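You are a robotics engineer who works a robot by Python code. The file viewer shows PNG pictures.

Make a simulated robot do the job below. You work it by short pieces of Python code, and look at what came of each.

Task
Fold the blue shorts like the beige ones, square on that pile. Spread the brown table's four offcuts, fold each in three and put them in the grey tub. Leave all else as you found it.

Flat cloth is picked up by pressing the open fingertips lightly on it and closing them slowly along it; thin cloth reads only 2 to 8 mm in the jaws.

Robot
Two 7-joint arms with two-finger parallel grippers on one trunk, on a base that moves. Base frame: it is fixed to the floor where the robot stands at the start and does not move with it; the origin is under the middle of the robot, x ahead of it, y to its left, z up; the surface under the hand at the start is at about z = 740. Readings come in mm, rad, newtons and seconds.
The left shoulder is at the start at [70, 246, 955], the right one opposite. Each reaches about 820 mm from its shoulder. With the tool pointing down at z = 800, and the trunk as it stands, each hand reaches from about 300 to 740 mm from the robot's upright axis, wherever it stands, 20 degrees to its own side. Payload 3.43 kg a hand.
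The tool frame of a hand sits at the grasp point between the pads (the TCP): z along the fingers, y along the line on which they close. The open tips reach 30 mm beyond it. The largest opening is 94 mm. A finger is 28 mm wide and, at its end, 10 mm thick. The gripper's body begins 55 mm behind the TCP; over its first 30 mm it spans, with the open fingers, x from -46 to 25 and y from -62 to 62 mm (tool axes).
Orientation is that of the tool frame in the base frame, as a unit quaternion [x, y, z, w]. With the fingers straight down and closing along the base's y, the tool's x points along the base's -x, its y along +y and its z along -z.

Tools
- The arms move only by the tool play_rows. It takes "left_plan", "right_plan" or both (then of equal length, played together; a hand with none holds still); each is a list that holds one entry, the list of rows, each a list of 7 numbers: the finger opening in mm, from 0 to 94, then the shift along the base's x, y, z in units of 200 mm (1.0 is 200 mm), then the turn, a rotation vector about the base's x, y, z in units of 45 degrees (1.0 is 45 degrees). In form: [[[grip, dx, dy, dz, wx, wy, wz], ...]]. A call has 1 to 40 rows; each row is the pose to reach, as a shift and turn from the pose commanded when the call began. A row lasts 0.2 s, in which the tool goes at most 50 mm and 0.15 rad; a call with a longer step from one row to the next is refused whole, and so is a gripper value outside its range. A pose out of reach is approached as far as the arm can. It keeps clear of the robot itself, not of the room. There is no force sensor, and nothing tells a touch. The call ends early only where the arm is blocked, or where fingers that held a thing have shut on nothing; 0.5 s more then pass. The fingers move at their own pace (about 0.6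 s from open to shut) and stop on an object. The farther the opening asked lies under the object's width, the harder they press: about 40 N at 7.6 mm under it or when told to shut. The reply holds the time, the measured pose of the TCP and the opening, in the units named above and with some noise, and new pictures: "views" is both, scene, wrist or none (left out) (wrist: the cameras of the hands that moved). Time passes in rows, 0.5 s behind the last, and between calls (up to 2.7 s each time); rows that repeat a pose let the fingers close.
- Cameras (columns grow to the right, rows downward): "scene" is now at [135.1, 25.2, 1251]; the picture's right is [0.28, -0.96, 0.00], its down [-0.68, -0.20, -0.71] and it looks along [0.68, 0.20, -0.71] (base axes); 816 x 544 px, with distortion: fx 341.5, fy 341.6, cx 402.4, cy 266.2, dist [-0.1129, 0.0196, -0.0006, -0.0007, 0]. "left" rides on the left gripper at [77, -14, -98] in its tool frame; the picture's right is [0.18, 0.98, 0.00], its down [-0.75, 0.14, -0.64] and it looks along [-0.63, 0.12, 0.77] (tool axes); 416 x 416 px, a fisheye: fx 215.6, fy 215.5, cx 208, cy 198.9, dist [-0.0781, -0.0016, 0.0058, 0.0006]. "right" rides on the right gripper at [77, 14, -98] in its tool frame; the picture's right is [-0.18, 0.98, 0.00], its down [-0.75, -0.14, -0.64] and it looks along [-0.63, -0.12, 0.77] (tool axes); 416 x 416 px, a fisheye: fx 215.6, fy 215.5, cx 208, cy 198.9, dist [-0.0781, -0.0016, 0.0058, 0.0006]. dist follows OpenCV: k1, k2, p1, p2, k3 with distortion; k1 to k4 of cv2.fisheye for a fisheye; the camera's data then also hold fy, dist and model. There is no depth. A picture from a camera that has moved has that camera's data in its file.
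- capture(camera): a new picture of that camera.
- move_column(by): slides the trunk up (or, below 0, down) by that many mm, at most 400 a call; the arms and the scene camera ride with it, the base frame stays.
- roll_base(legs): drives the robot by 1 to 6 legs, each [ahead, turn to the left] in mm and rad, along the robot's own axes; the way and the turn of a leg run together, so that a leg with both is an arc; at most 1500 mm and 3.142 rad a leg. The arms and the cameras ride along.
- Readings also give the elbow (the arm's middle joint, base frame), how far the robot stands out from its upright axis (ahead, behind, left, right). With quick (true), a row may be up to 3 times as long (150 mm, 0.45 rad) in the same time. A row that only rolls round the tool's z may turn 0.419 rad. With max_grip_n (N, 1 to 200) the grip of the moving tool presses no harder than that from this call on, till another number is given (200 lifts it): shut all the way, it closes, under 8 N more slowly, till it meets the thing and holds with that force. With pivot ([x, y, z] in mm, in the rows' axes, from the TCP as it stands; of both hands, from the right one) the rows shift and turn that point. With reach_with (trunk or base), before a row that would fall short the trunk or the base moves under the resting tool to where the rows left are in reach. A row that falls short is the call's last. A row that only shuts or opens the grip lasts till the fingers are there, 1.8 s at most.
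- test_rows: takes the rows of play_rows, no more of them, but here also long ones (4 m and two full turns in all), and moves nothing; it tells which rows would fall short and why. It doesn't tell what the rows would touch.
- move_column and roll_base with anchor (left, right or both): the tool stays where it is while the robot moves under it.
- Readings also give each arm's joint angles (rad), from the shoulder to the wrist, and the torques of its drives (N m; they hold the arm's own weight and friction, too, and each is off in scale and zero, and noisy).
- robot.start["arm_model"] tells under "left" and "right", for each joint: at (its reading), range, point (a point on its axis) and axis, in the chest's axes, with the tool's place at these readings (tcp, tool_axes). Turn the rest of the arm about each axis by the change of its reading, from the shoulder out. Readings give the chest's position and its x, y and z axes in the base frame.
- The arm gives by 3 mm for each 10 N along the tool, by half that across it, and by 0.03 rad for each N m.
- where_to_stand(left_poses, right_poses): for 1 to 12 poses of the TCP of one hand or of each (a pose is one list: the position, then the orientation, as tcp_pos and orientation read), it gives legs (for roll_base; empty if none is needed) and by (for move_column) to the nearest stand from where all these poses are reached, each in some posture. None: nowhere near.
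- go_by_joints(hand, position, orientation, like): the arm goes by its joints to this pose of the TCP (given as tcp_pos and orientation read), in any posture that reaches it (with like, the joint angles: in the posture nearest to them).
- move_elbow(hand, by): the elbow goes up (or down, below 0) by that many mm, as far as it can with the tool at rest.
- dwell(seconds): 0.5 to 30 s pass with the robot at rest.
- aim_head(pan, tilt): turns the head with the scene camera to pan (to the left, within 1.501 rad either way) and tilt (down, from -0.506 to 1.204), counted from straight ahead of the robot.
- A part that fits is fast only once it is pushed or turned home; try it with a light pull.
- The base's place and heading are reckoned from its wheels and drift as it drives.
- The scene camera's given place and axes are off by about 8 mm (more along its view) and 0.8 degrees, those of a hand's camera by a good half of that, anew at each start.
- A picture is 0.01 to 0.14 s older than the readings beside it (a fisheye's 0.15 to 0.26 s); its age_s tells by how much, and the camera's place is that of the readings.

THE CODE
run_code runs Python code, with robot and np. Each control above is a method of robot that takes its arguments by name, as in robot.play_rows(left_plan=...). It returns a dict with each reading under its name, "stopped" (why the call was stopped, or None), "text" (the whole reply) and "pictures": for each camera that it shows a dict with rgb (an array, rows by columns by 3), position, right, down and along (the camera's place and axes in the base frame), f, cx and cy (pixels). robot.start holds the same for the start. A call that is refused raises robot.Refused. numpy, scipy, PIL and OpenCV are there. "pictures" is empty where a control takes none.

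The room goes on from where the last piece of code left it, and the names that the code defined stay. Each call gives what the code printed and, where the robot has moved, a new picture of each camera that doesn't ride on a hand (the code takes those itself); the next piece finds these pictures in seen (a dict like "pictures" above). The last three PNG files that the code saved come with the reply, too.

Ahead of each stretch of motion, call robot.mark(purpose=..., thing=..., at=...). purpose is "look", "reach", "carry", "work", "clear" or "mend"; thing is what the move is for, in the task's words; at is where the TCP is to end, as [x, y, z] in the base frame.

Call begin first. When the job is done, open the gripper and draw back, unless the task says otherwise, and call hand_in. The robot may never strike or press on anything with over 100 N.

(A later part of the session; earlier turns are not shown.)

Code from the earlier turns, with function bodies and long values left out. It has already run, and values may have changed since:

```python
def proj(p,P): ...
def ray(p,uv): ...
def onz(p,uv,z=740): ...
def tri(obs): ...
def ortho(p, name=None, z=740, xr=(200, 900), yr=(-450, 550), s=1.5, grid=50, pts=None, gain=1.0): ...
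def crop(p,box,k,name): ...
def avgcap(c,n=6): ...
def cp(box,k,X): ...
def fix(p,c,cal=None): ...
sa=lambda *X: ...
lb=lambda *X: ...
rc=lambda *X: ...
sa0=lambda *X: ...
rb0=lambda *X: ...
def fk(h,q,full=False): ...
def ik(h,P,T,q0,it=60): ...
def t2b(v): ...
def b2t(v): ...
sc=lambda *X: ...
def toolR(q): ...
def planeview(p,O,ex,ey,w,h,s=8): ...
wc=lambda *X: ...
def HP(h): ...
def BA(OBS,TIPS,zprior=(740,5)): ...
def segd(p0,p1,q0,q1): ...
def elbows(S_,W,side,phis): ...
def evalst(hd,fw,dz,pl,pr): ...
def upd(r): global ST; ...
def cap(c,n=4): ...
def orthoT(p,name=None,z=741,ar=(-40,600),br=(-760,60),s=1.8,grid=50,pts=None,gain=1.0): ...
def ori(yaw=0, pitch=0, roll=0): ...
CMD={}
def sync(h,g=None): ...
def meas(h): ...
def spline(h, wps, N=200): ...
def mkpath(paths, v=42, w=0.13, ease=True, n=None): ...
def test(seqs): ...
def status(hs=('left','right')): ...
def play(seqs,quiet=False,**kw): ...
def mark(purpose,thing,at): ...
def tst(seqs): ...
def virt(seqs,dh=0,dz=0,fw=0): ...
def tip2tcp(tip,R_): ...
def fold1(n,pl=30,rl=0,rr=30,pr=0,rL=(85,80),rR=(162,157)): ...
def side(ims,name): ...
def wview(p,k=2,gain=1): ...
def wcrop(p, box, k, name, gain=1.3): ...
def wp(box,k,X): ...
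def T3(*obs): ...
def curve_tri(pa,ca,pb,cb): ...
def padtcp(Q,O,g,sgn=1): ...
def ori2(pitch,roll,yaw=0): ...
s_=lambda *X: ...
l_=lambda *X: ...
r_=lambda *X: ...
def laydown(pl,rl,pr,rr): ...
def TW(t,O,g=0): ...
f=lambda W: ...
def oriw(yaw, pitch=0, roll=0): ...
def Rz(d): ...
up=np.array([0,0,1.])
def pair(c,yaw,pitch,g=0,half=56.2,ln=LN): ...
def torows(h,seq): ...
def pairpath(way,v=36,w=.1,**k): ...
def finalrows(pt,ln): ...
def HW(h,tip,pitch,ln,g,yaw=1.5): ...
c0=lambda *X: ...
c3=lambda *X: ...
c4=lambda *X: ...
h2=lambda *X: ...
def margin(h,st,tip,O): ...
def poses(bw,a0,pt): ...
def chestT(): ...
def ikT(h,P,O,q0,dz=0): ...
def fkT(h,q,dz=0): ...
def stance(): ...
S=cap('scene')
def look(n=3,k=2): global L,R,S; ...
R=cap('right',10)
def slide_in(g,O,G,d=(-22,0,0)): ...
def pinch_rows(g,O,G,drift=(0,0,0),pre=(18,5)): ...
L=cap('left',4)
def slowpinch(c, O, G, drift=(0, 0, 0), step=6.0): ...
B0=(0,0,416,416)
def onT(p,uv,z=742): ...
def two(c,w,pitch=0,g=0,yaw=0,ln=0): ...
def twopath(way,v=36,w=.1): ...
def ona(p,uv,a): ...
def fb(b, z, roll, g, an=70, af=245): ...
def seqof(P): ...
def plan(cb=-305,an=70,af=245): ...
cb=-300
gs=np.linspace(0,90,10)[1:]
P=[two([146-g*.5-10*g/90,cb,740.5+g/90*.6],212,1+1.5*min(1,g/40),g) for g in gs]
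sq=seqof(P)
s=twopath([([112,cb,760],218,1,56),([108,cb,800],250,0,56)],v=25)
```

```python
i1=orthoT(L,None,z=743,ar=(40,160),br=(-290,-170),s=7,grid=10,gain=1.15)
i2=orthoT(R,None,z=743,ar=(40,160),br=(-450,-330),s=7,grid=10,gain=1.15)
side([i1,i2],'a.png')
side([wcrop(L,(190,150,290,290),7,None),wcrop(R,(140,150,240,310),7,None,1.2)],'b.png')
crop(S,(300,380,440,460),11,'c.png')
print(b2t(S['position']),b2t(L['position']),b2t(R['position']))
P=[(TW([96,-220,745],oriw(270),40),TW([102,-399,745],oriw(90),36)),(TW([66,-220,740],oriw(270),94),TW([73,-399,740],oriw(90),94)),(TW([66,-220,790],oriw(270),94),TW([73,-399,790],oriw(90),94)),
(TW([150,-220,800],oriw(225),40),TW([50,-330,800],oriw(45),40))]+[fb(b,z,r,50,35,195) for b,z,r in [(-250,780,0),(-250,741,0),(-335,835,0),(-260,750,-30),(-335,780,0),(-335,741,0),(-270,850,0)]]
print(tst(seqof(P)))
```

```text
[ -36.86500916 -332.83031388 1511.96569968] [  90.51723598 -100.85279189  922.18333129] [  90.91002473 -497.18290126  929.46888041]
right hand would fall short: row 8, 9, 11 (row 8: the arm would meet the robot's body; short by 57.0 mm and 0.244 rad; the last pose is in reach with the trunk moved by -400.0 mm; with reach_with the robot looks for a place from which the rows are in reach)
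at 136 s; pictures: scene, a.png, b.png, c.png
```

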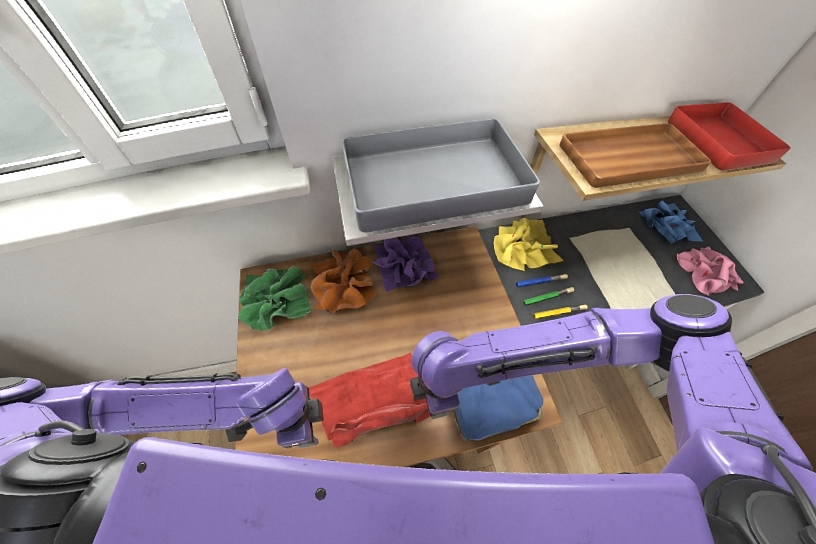

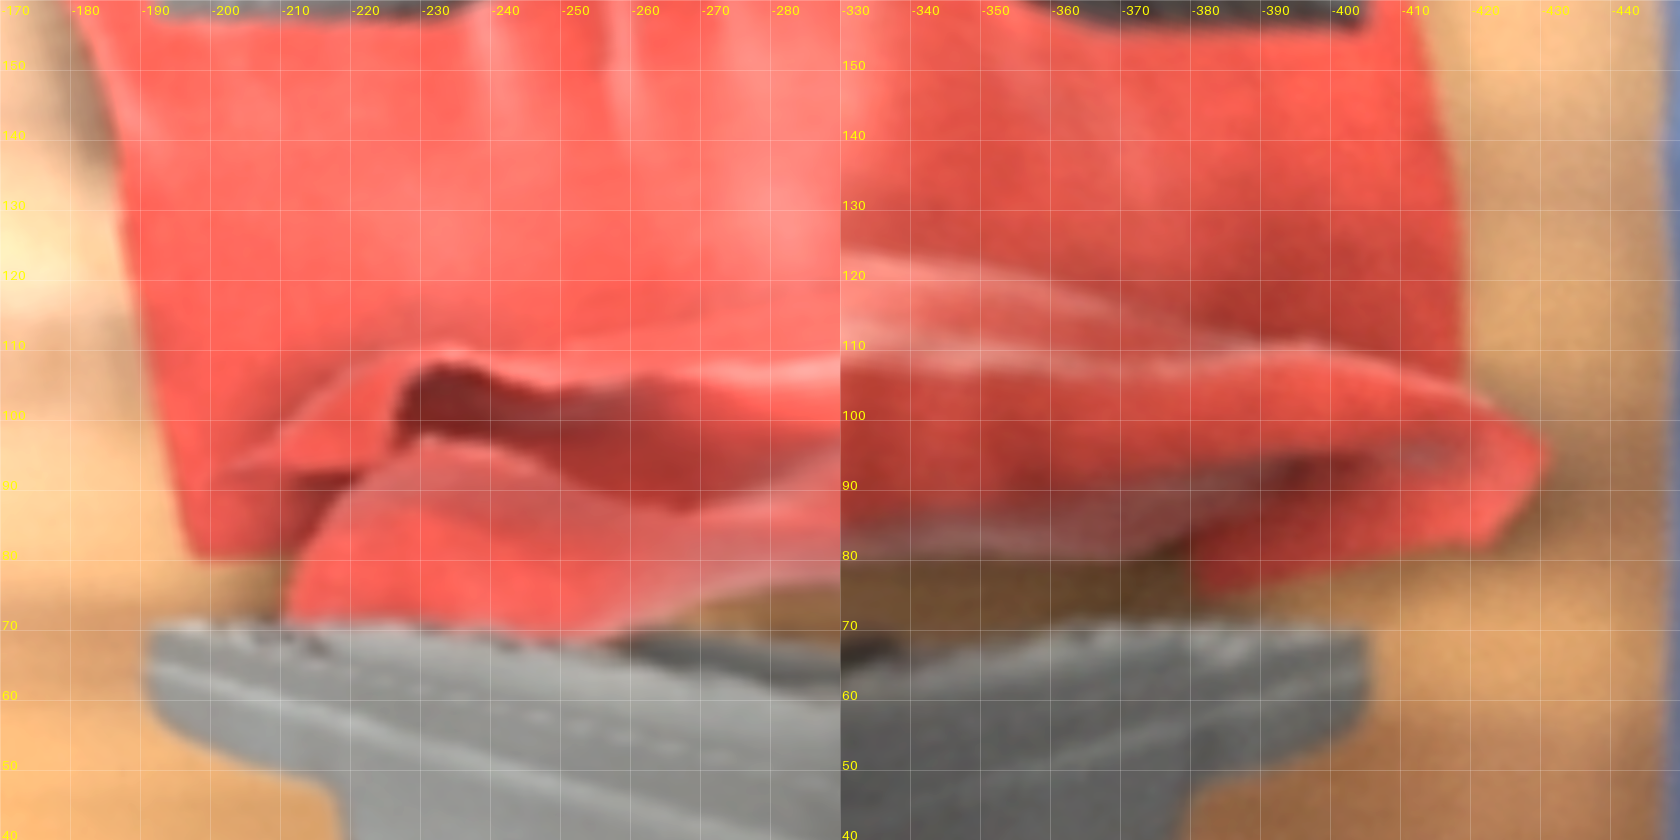

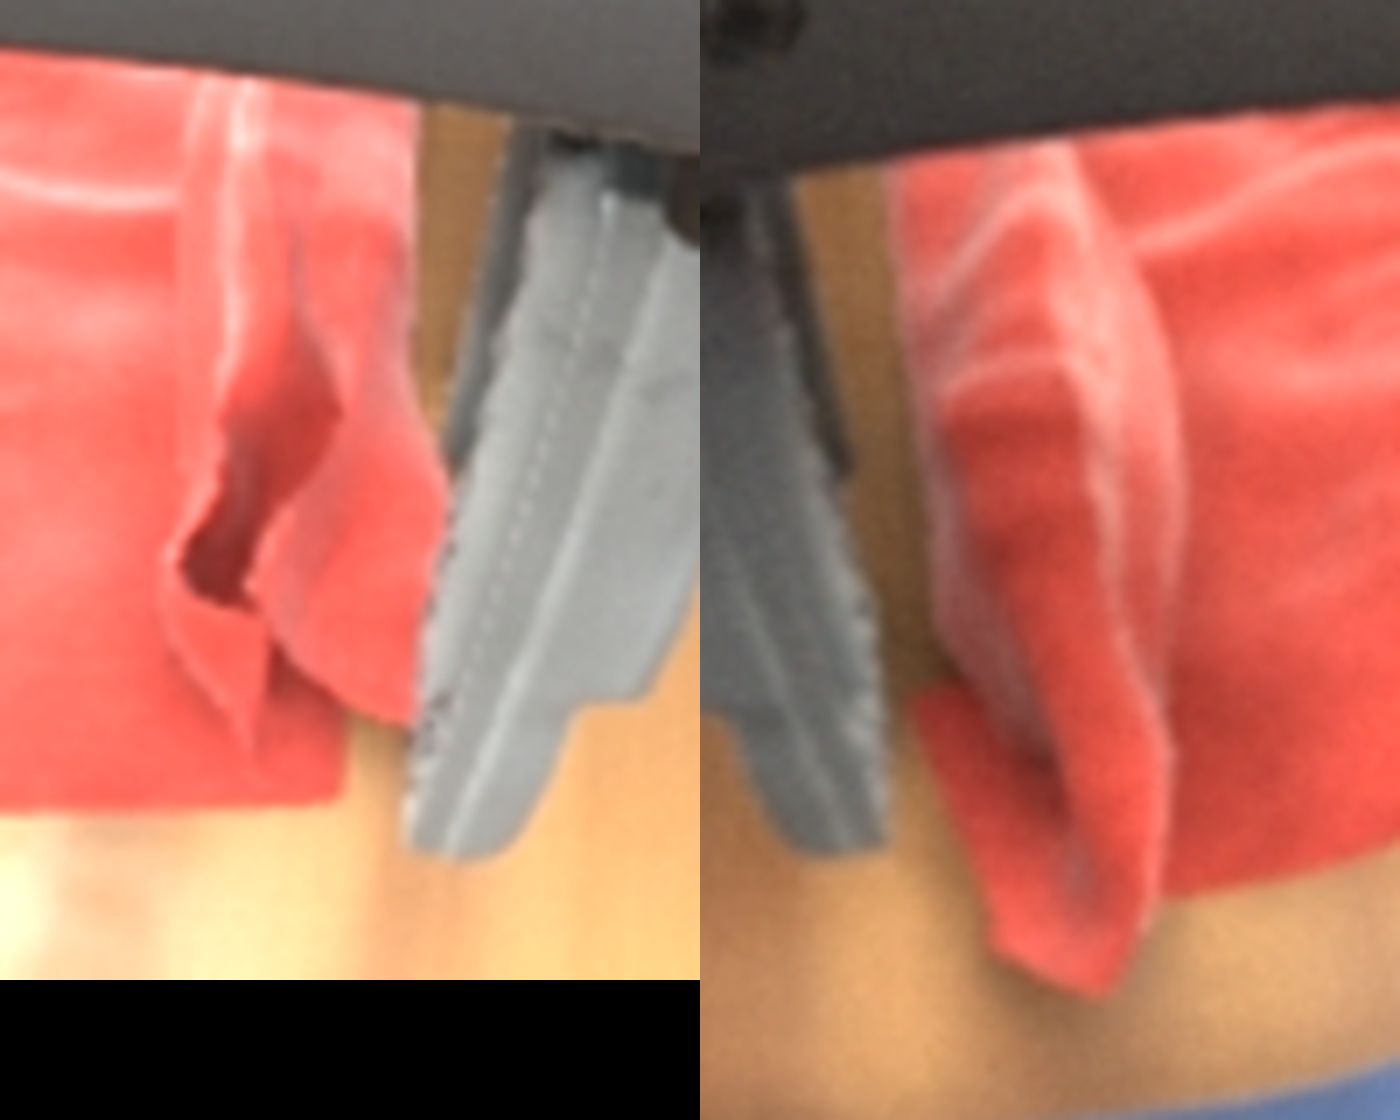

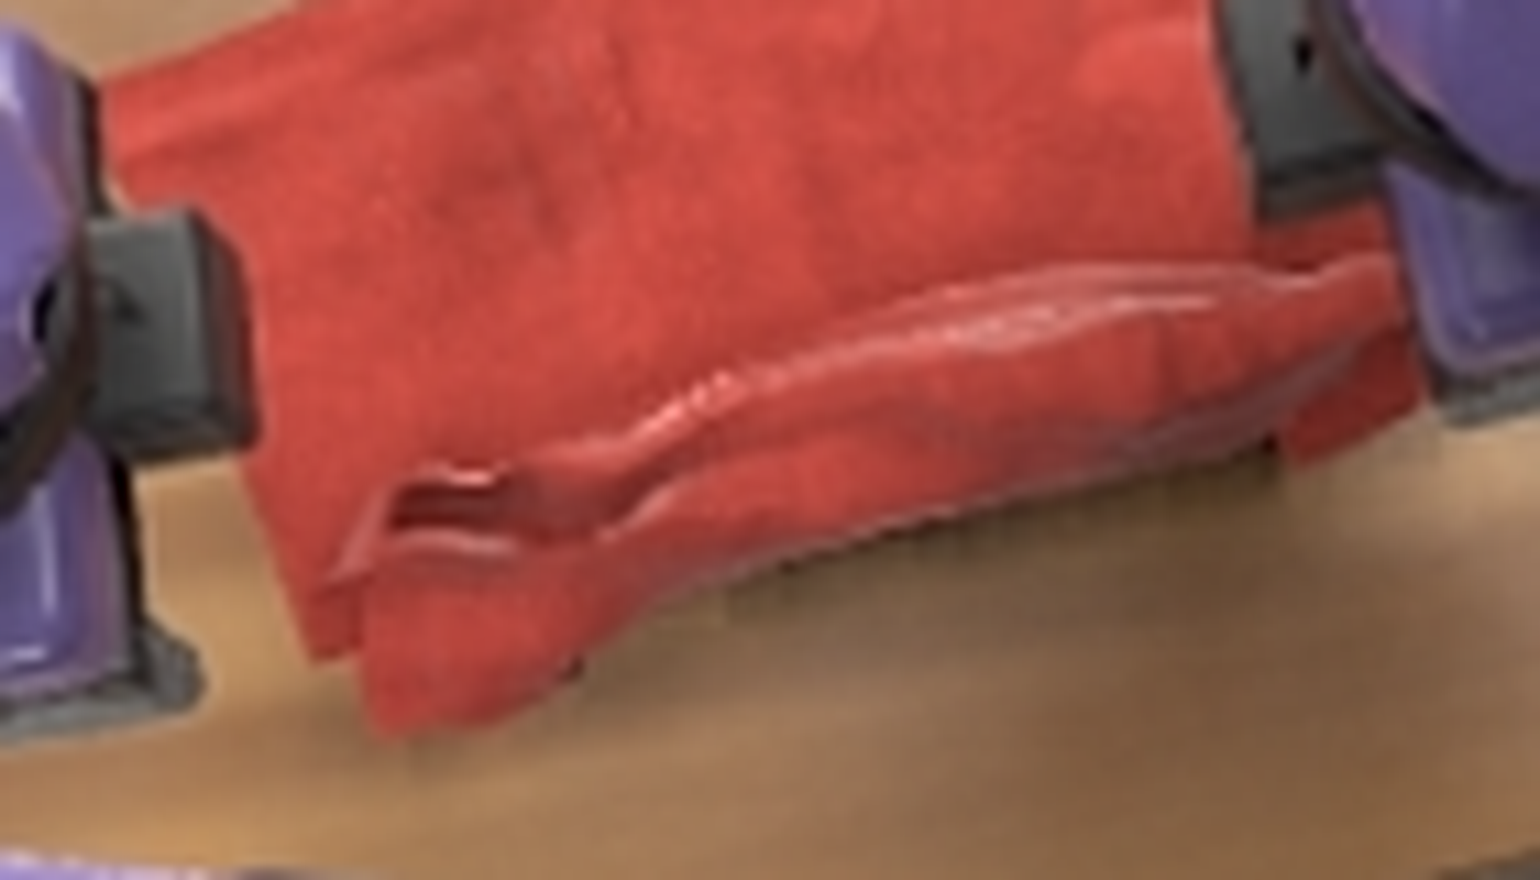

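```python
print(onT(L,wp(B0,2,(221,541))),onT(R,wp(B0,2,(1459-832,486))))
def cornerpinch(corner,ang,sa,sb,G,over=7,inset=17):
    # corner (a,b); ang: cloth's yaw; sa=+1 far corner, -1 near; sb=+1 left, -1 right
    u=Rz(ang)@[1,0,0];v=Rz(ang)@[0,1,0]
    return np.array([corner[0],corner[1],738.8])-u*sa*(over+G/2)-v*sb*inset,u
cl,ul=cornerpinch((200,-161),14,1,1,48);cr,ur=cornerpinch((229,-407),6,1,-1,48)
OL=oriw(284);OR=oriw(96)
mark('mend','red offcut',cl+up*30)
s=mkpath({'left':[TW(cl+[-10,2,36],OL,48),TW(cl+up*8,OL,48)],'right':[TW(cr+[-14,-3,36],OR,48),TW(cr+up*8,OR,48)]},v=32)
s['left']+=[TW(cl,OL,48)]*2;s['right']+=[TW(cr,OR,48)]*2
a=slowpinch(cl,OL,48,ul*10,4.5);b=slowpinch(cr,OR,48,ur*10,4.5)
s['left']+=a[:5];s['right']+=b[:5]
print(cl,cr,len(a),tst(s))
play(s);look()
rest={'left':a[5:],'right':b[5:]}
```

```text
[ 202.5 -164.2  742. ] [ 232.8 -404.7  742. ]
[ 174.03350471 -184.99460611  738.8       ] [ 196.39283737 -393.33351014  738.8       ] 10 every row is in reach
["left joints allow a turn about the tool's z of: [6.283, -0.524]", "right joints allow a turn about the tool's z of: [2.967, -2.967]"]
left at [ 176.2 -183.2  771. ] err [-2.4  0.7  2.2] rot err [-0.1  0.1  0.2] grip 25.2 elbow [ 121.  128. 1077.] q [0.394, 1.075, 1.873, 2.19, 0.243, 1.525, 2.824]
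right at [ 198.7 -391.5  771.5] err [-2.3  1.3  2.7] rot err [ 0.2 -0.   0.2] grip 25.5 elbow [  64. -677. 1076.] q [1.049, 0.284, 1.346, 1.637, -1.681, -1.504, -0.035]
at 140 s; pictures: scene, a.png
```

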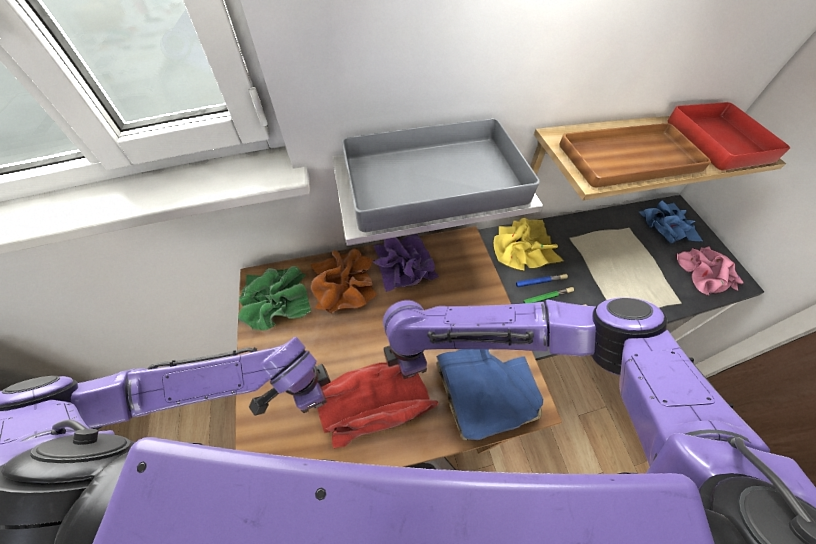

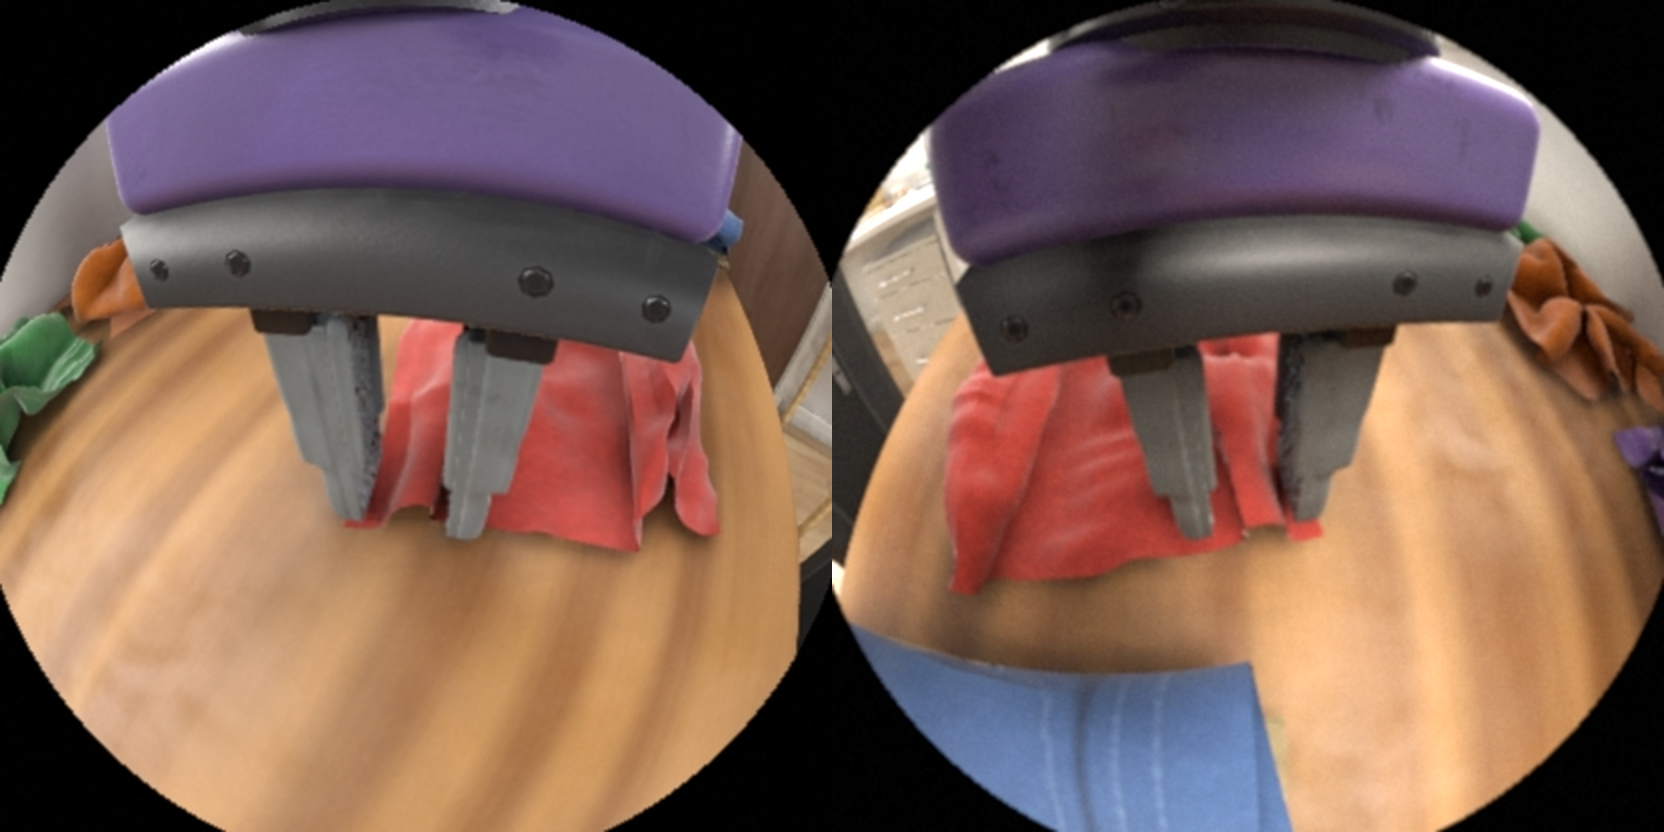

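```python
play(rest)
pl=CMD['left'][0].copy();pr=CMD['right'][0].copy();W=np.linalg.norm(pl-pr);print(W)
cb=-300
mark('work','red offcut',[120,cb+W/2,965])
s=twopath([([186,-290,775],W,0,0,5),([160,-295,860],W+1,0,0,2),([125,cb,935],W+2,0,0,0)],v=42)
print(tst(s));play(s);look()
crop(S,(220,260,500,470),5,'b.png')
```

```text
["left joints allow a turn about the tool's z of: [6.283, -0.524]", "right joints allow a turn about the tool's z of: [3.142, -2.967]"]
left at [ 181.3 -182.1  771. ] err [-2.4  0.5  2.1] rot err [-0.2  0.1  0.2] grip 8.5 elbow [ 122.  128. 1078.] q [0.401, 1.077, 1.878, 2.18, 0.26, 1.518, 2.813]
right at [ 204.  -390.7  771.5] err [-2.3  1.6  2.6] rot err [ 0.2 -0.  -0.2] grip 8.5 elbow [  66. -675. 1077.] q [1.054, 0.276, 1.347, 1.614, -1.672, -1.497, -0.042]
210.92725437266017
left hand would fall short: row 5, 6, 7 (row 5: joint 4 at its end (1 is at the shoulder); short by 34.0 mm and 0.017 rad; the last pose is in reach with the trunk moved by -250.0 mm; with reach_with the robot looks for a place from which the rows are in reach)
['left hand out of reach, approached as far as the arm can: row 5 (row 5: joint 4 at its end (1 is at the shoulder); short by 34.0 mm and 0.017 rad)', "left joints allow a turn about the tool's z of: [6.283, -0.698]", "right joints allow a turn about the tool's z of: [2.618, -3.491]"]
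left at [ 158.6 -188.4  882. ] err [ 33.6   5.1 -83. ] rot err [-0.2 -0.2  2.4] grip 8.5 elbow [ 134.  143. 1121.] q [0.574, 1.204, 1.904, 2.512, 0.326, 1.782, 2.625]
right at [ 151.4 -401.6  913.9] err [ 26.4   4.9 -51.1] rot err [-0.1 -0.1  1.5] grip 8.5 elbow [  69. -725. 1149.] q [1.307, 0.442, 1.417, 2.103, -1.367, -1.77, 0.36]
Traceback (most recent call last):
  File "code97", line 6, in <module>
    print(tst(s));play(s);look()
                  ~~~~^^^
  File "code12", line 59, in play
    raise RuntimeError('stopped or short')
RuntimeError: stopped or short
at 143 s; pictures: scene
```

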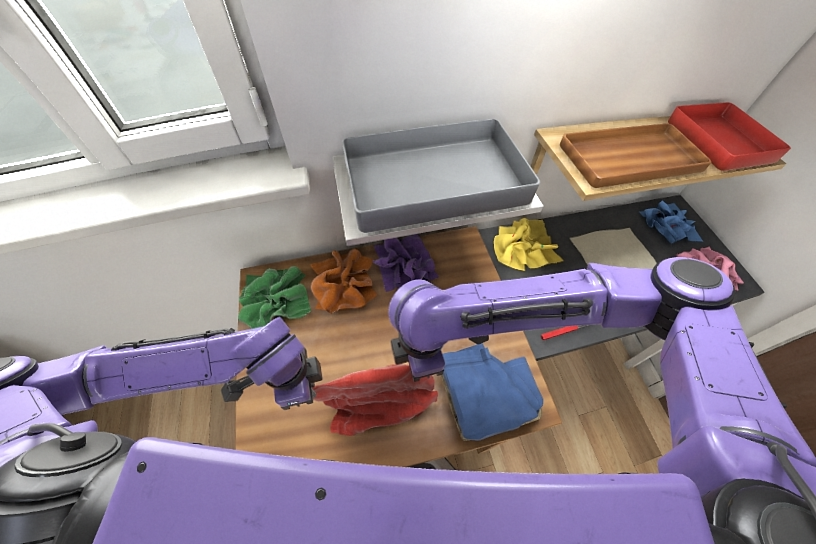

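```python
def go(s,**kw):
    n=len(next(iter(s.values())))
    t=tst({h:v[:40] for h,v in s.items()})
    if not t.startswith('every row'): raise RuntimeError(t)
    return play(s,**kw)
print(CMD['left'][2],CMD['right'][2],W)
cb=-308
for p in [-15,-22,-28]:
    s=twopath([([150,cb,925],W,p,0,0),([115,cb,900],W,p,0,0),([125,cb,860],W,p,0,0),([180,cb,795],W,p*.6,0,0),([228,cb,741],W,0,0,0)],v=42)
    print(p,tst(s))
look()
crop(S,(220,260,500,470),5,'b.png')
```

```text
0.0 0.0 210.92725437266017
-15 left hand would fall short: row 1, 2 (row 1: joint 4 at its end (1 is at the shoulder); short by 18.0 mm and 0.035 rad; another posture of the arm reaches the last pose; with reach_with the robot looks for a place from which the rows are in reach)
-22 left hand would fall short: row 1 (row 1: joint 4 at its end (1 is at the shoulder); short by 13.0 mm and 0.017 rad; another posture of the arm reaches the last pose; with reach_with the robot looks for a place from which the rows are in reach)
-28 every row is in reach
at 143 s; pictures: scene, a.png, b.png
```

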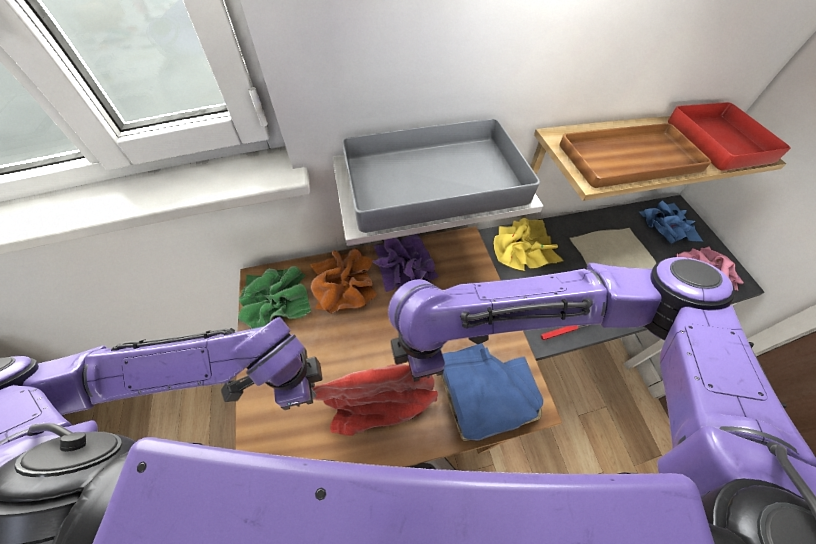

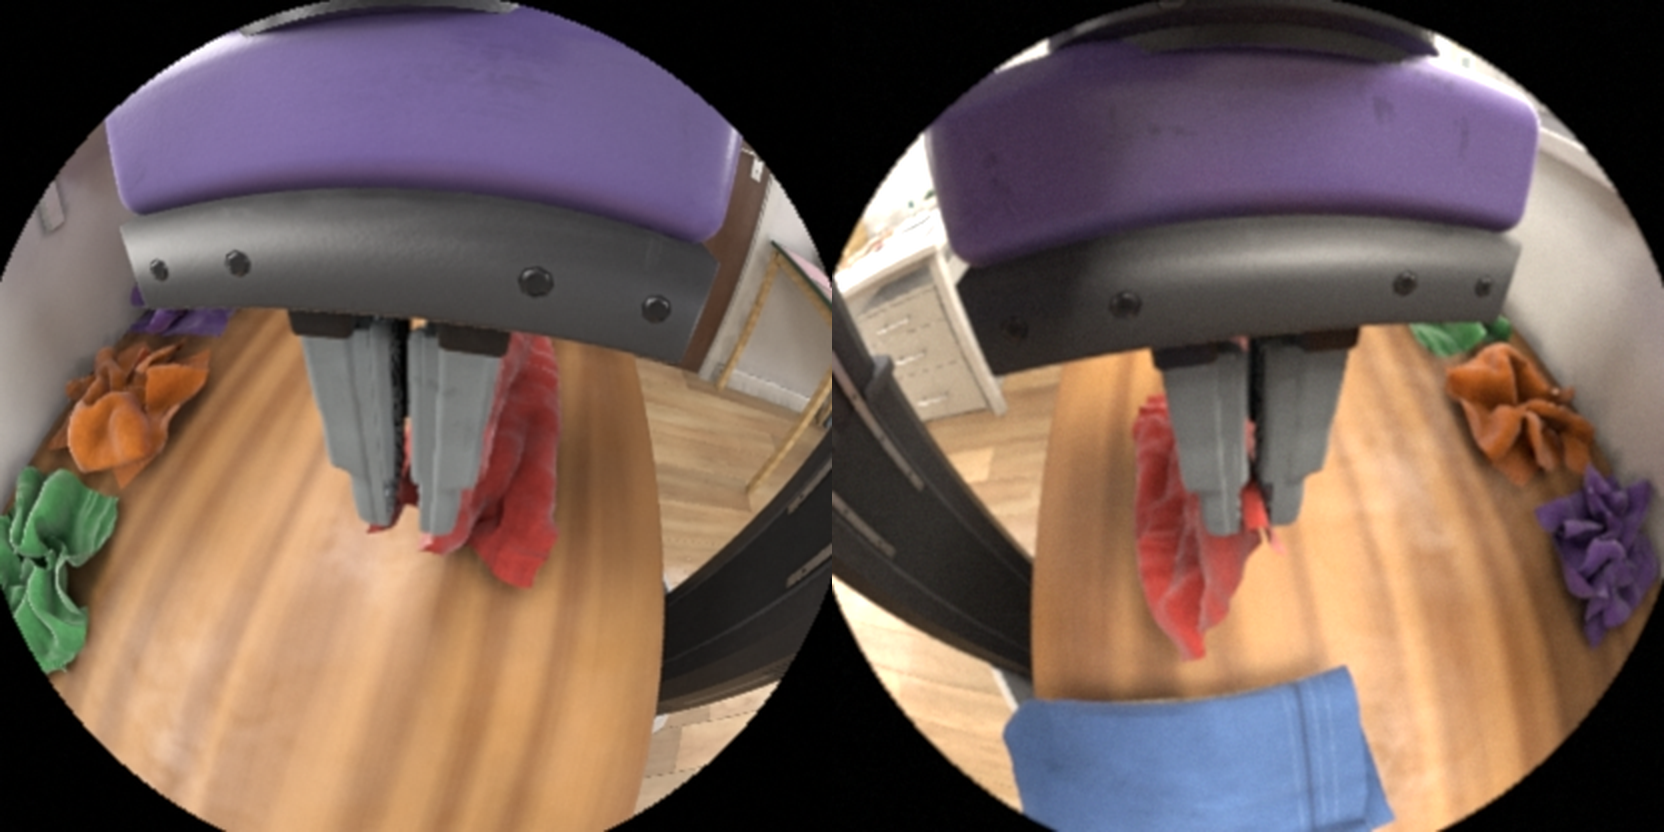

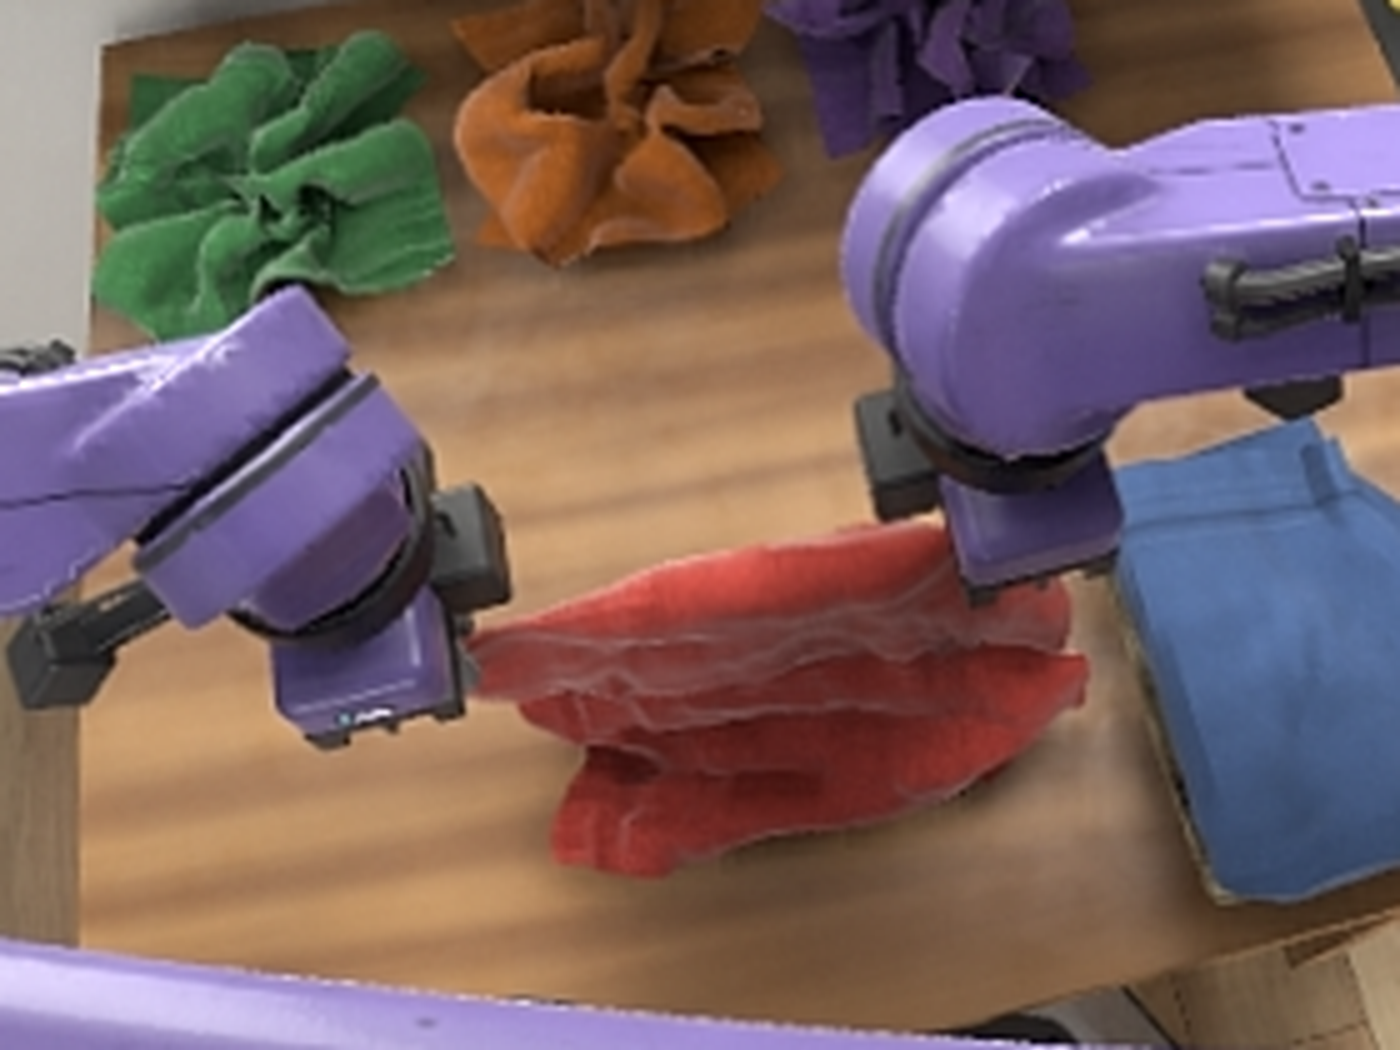

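```python
mark('work','red offcut',[140,cb+W/2,960])
s=twopath([([158,-302,885],W,-14,0,1),([140,cb,935],W+1,-29,0,0)],v=42)
go(s);look()
crop(S,(220,260,500,470),5,'b.png')
```

```text
["left joints allow a turn about the tool's z of: [5.411, -1.047]", "right joints allow a turn about the tool's z of: [3.84, -3.84]"]
left at [ 154.2 -201.8  960.7] err [-0.4  0.3 -0.5] rot err [ 0.1  0.3 -0.3] grip 7.0 elbow [ 165.  123. 1127.] q [0.773, 1.122, 2.054, 2.33, 0.967, 2.077, 2.307]
right at [ 155.  -413.3  962. ] err [0.4 0.7 0.8] rot err [-0.1  0.4 -0.1] grip 8.9 elbow [  91. -705. 1183.] q [1.438, 0.354, 1.435, 1.789, -0.604, -1.998, 0.237]
at 146 s; pictures: scene, a.png, b.png
```

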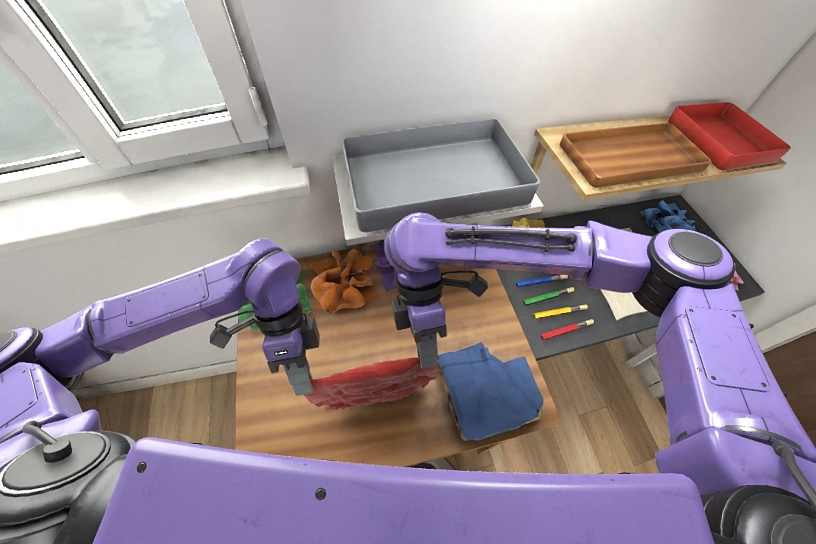

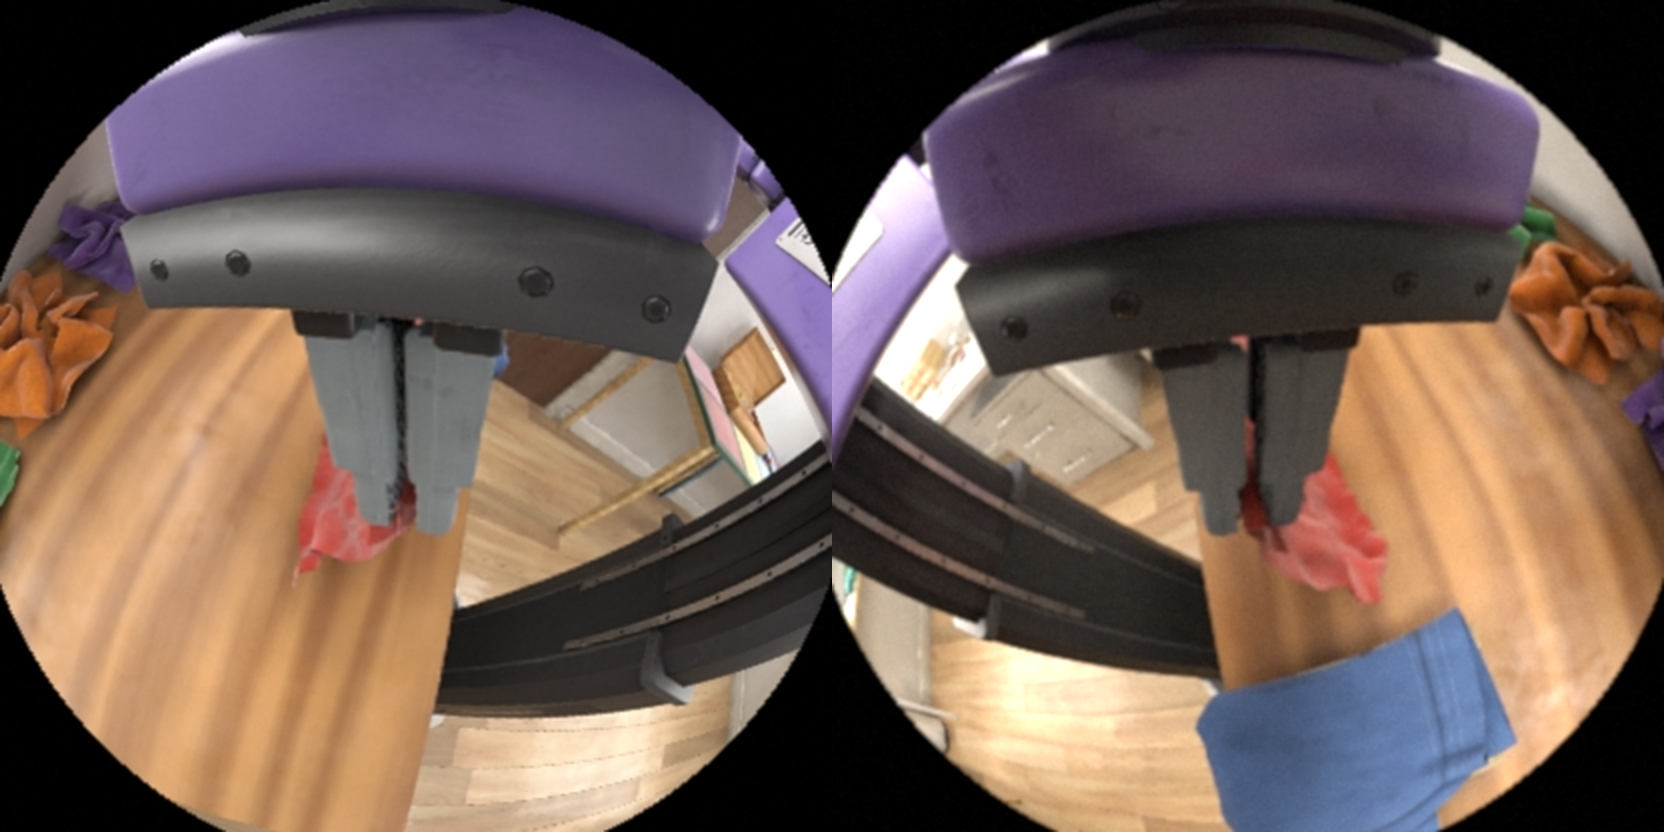

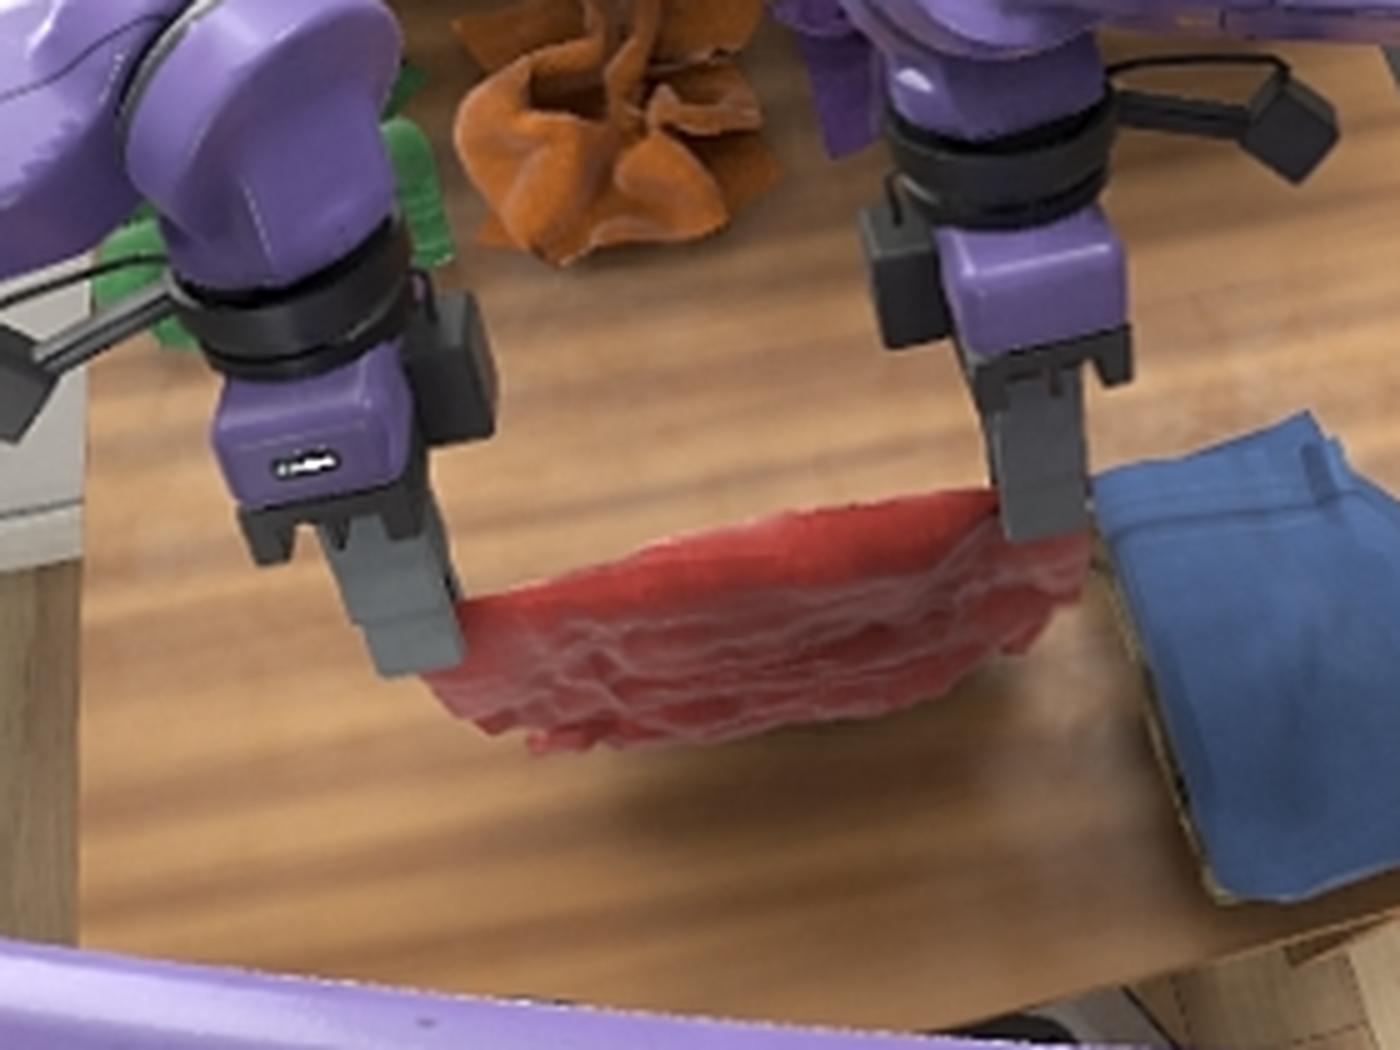

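```python
box=(220,260,500,470)
print(T3((S,cp(box,5,(528,755))),(L,wp(B0,2,(294,585)))),T3((S,cp(box,5,(1026,652))),(R,wp(B0,2,(1377-832,602)))))
for a0 in [70,85,100]:
    s=twopath([([a0+10,cb,905],W+1,-30),([a0,cb,878],W+1,-30),([a0+40,cb,842],W+1,-24),([185,cb,785],W+1,-12),([218,cb,750],W+1,-2),([224,cb,739.0],W+1,0)],v=30)
    print(a0,len(s['left']),tst(s))
```

```text
(array([ 137.8, -202.8,  766.3]), [2.6, 2.6]) (array([ 140.3, -418.8,  732.7]), [0.2, 0.2])
70 11 every row is in reach
85 11 every row is in reach
100 10 every row is in reach
at 147 s; pictures: scene
```

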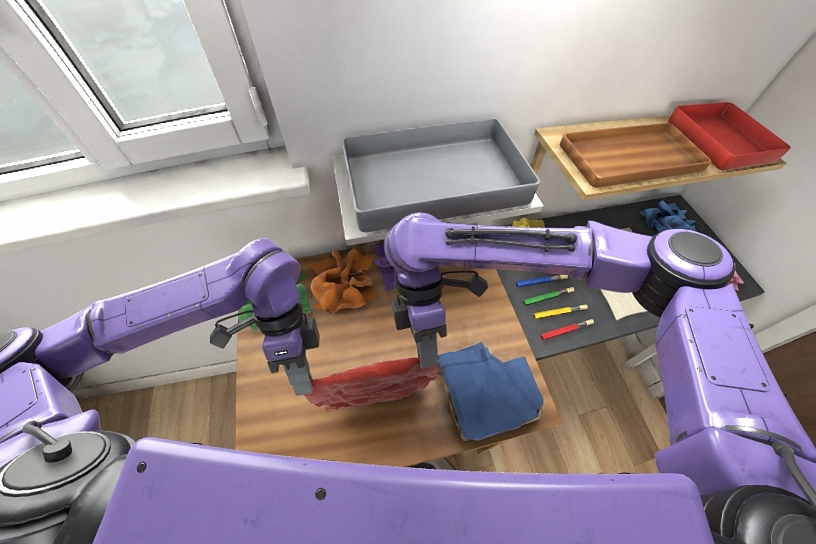

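```python
cb=-305
for a0,p in [(62,-32),(70,-32),(78,-32),(85,-32)]:
    s=twopath([([a0+14,cb,931],W+1,p),([a0,cb,920],W+1,p),([a0+12,cb,898],W+1,p+1),([a0+62,cb,848],W+1,-24),([200,cb,785],W+1,-12),([236,cb,751],W+1,-2),([243,cb,739.0],W+1,0)],v=28)
    t=tst(s);print(a0,len(s['left']),t[:150])
    if t.startswith('every'): break
mark('work','red offcut',[243,cb+W/2,769])
go(s);look()
orthoT(S,'b.png',z=743,ar=(20,340),br=(-480,-120),s=3.2)
```

```text
62 13 every row is in reach
["left joints allow a turn about the tool's z of: [6.283, -1.047]", "right joints allow a turn about the tool's z of: [3.142, -2.793]"]
left at [ 242.  -199.3  772.1] err [-1.  -0.3  3.1] rot err [ 0.   0.2 -0.5] grip 7.4 elbow [ 147.  102. 1071.] q [0.536, 0.979, 1.887, 2.004, 0.379, 1.545, 2.435]
right at [ 242.8 -410.8  771.6] err [-0.2  0.2  2.6] rot err [-0.1 -0.1 -0.1] grip 8.5 elbow [  67. -671. 1077.] q [1.047, 0.264, 1.408, 1.485, -1.641, -1.496, -0.077]
at 151 s; pictures: scene, a.png, b.png
```

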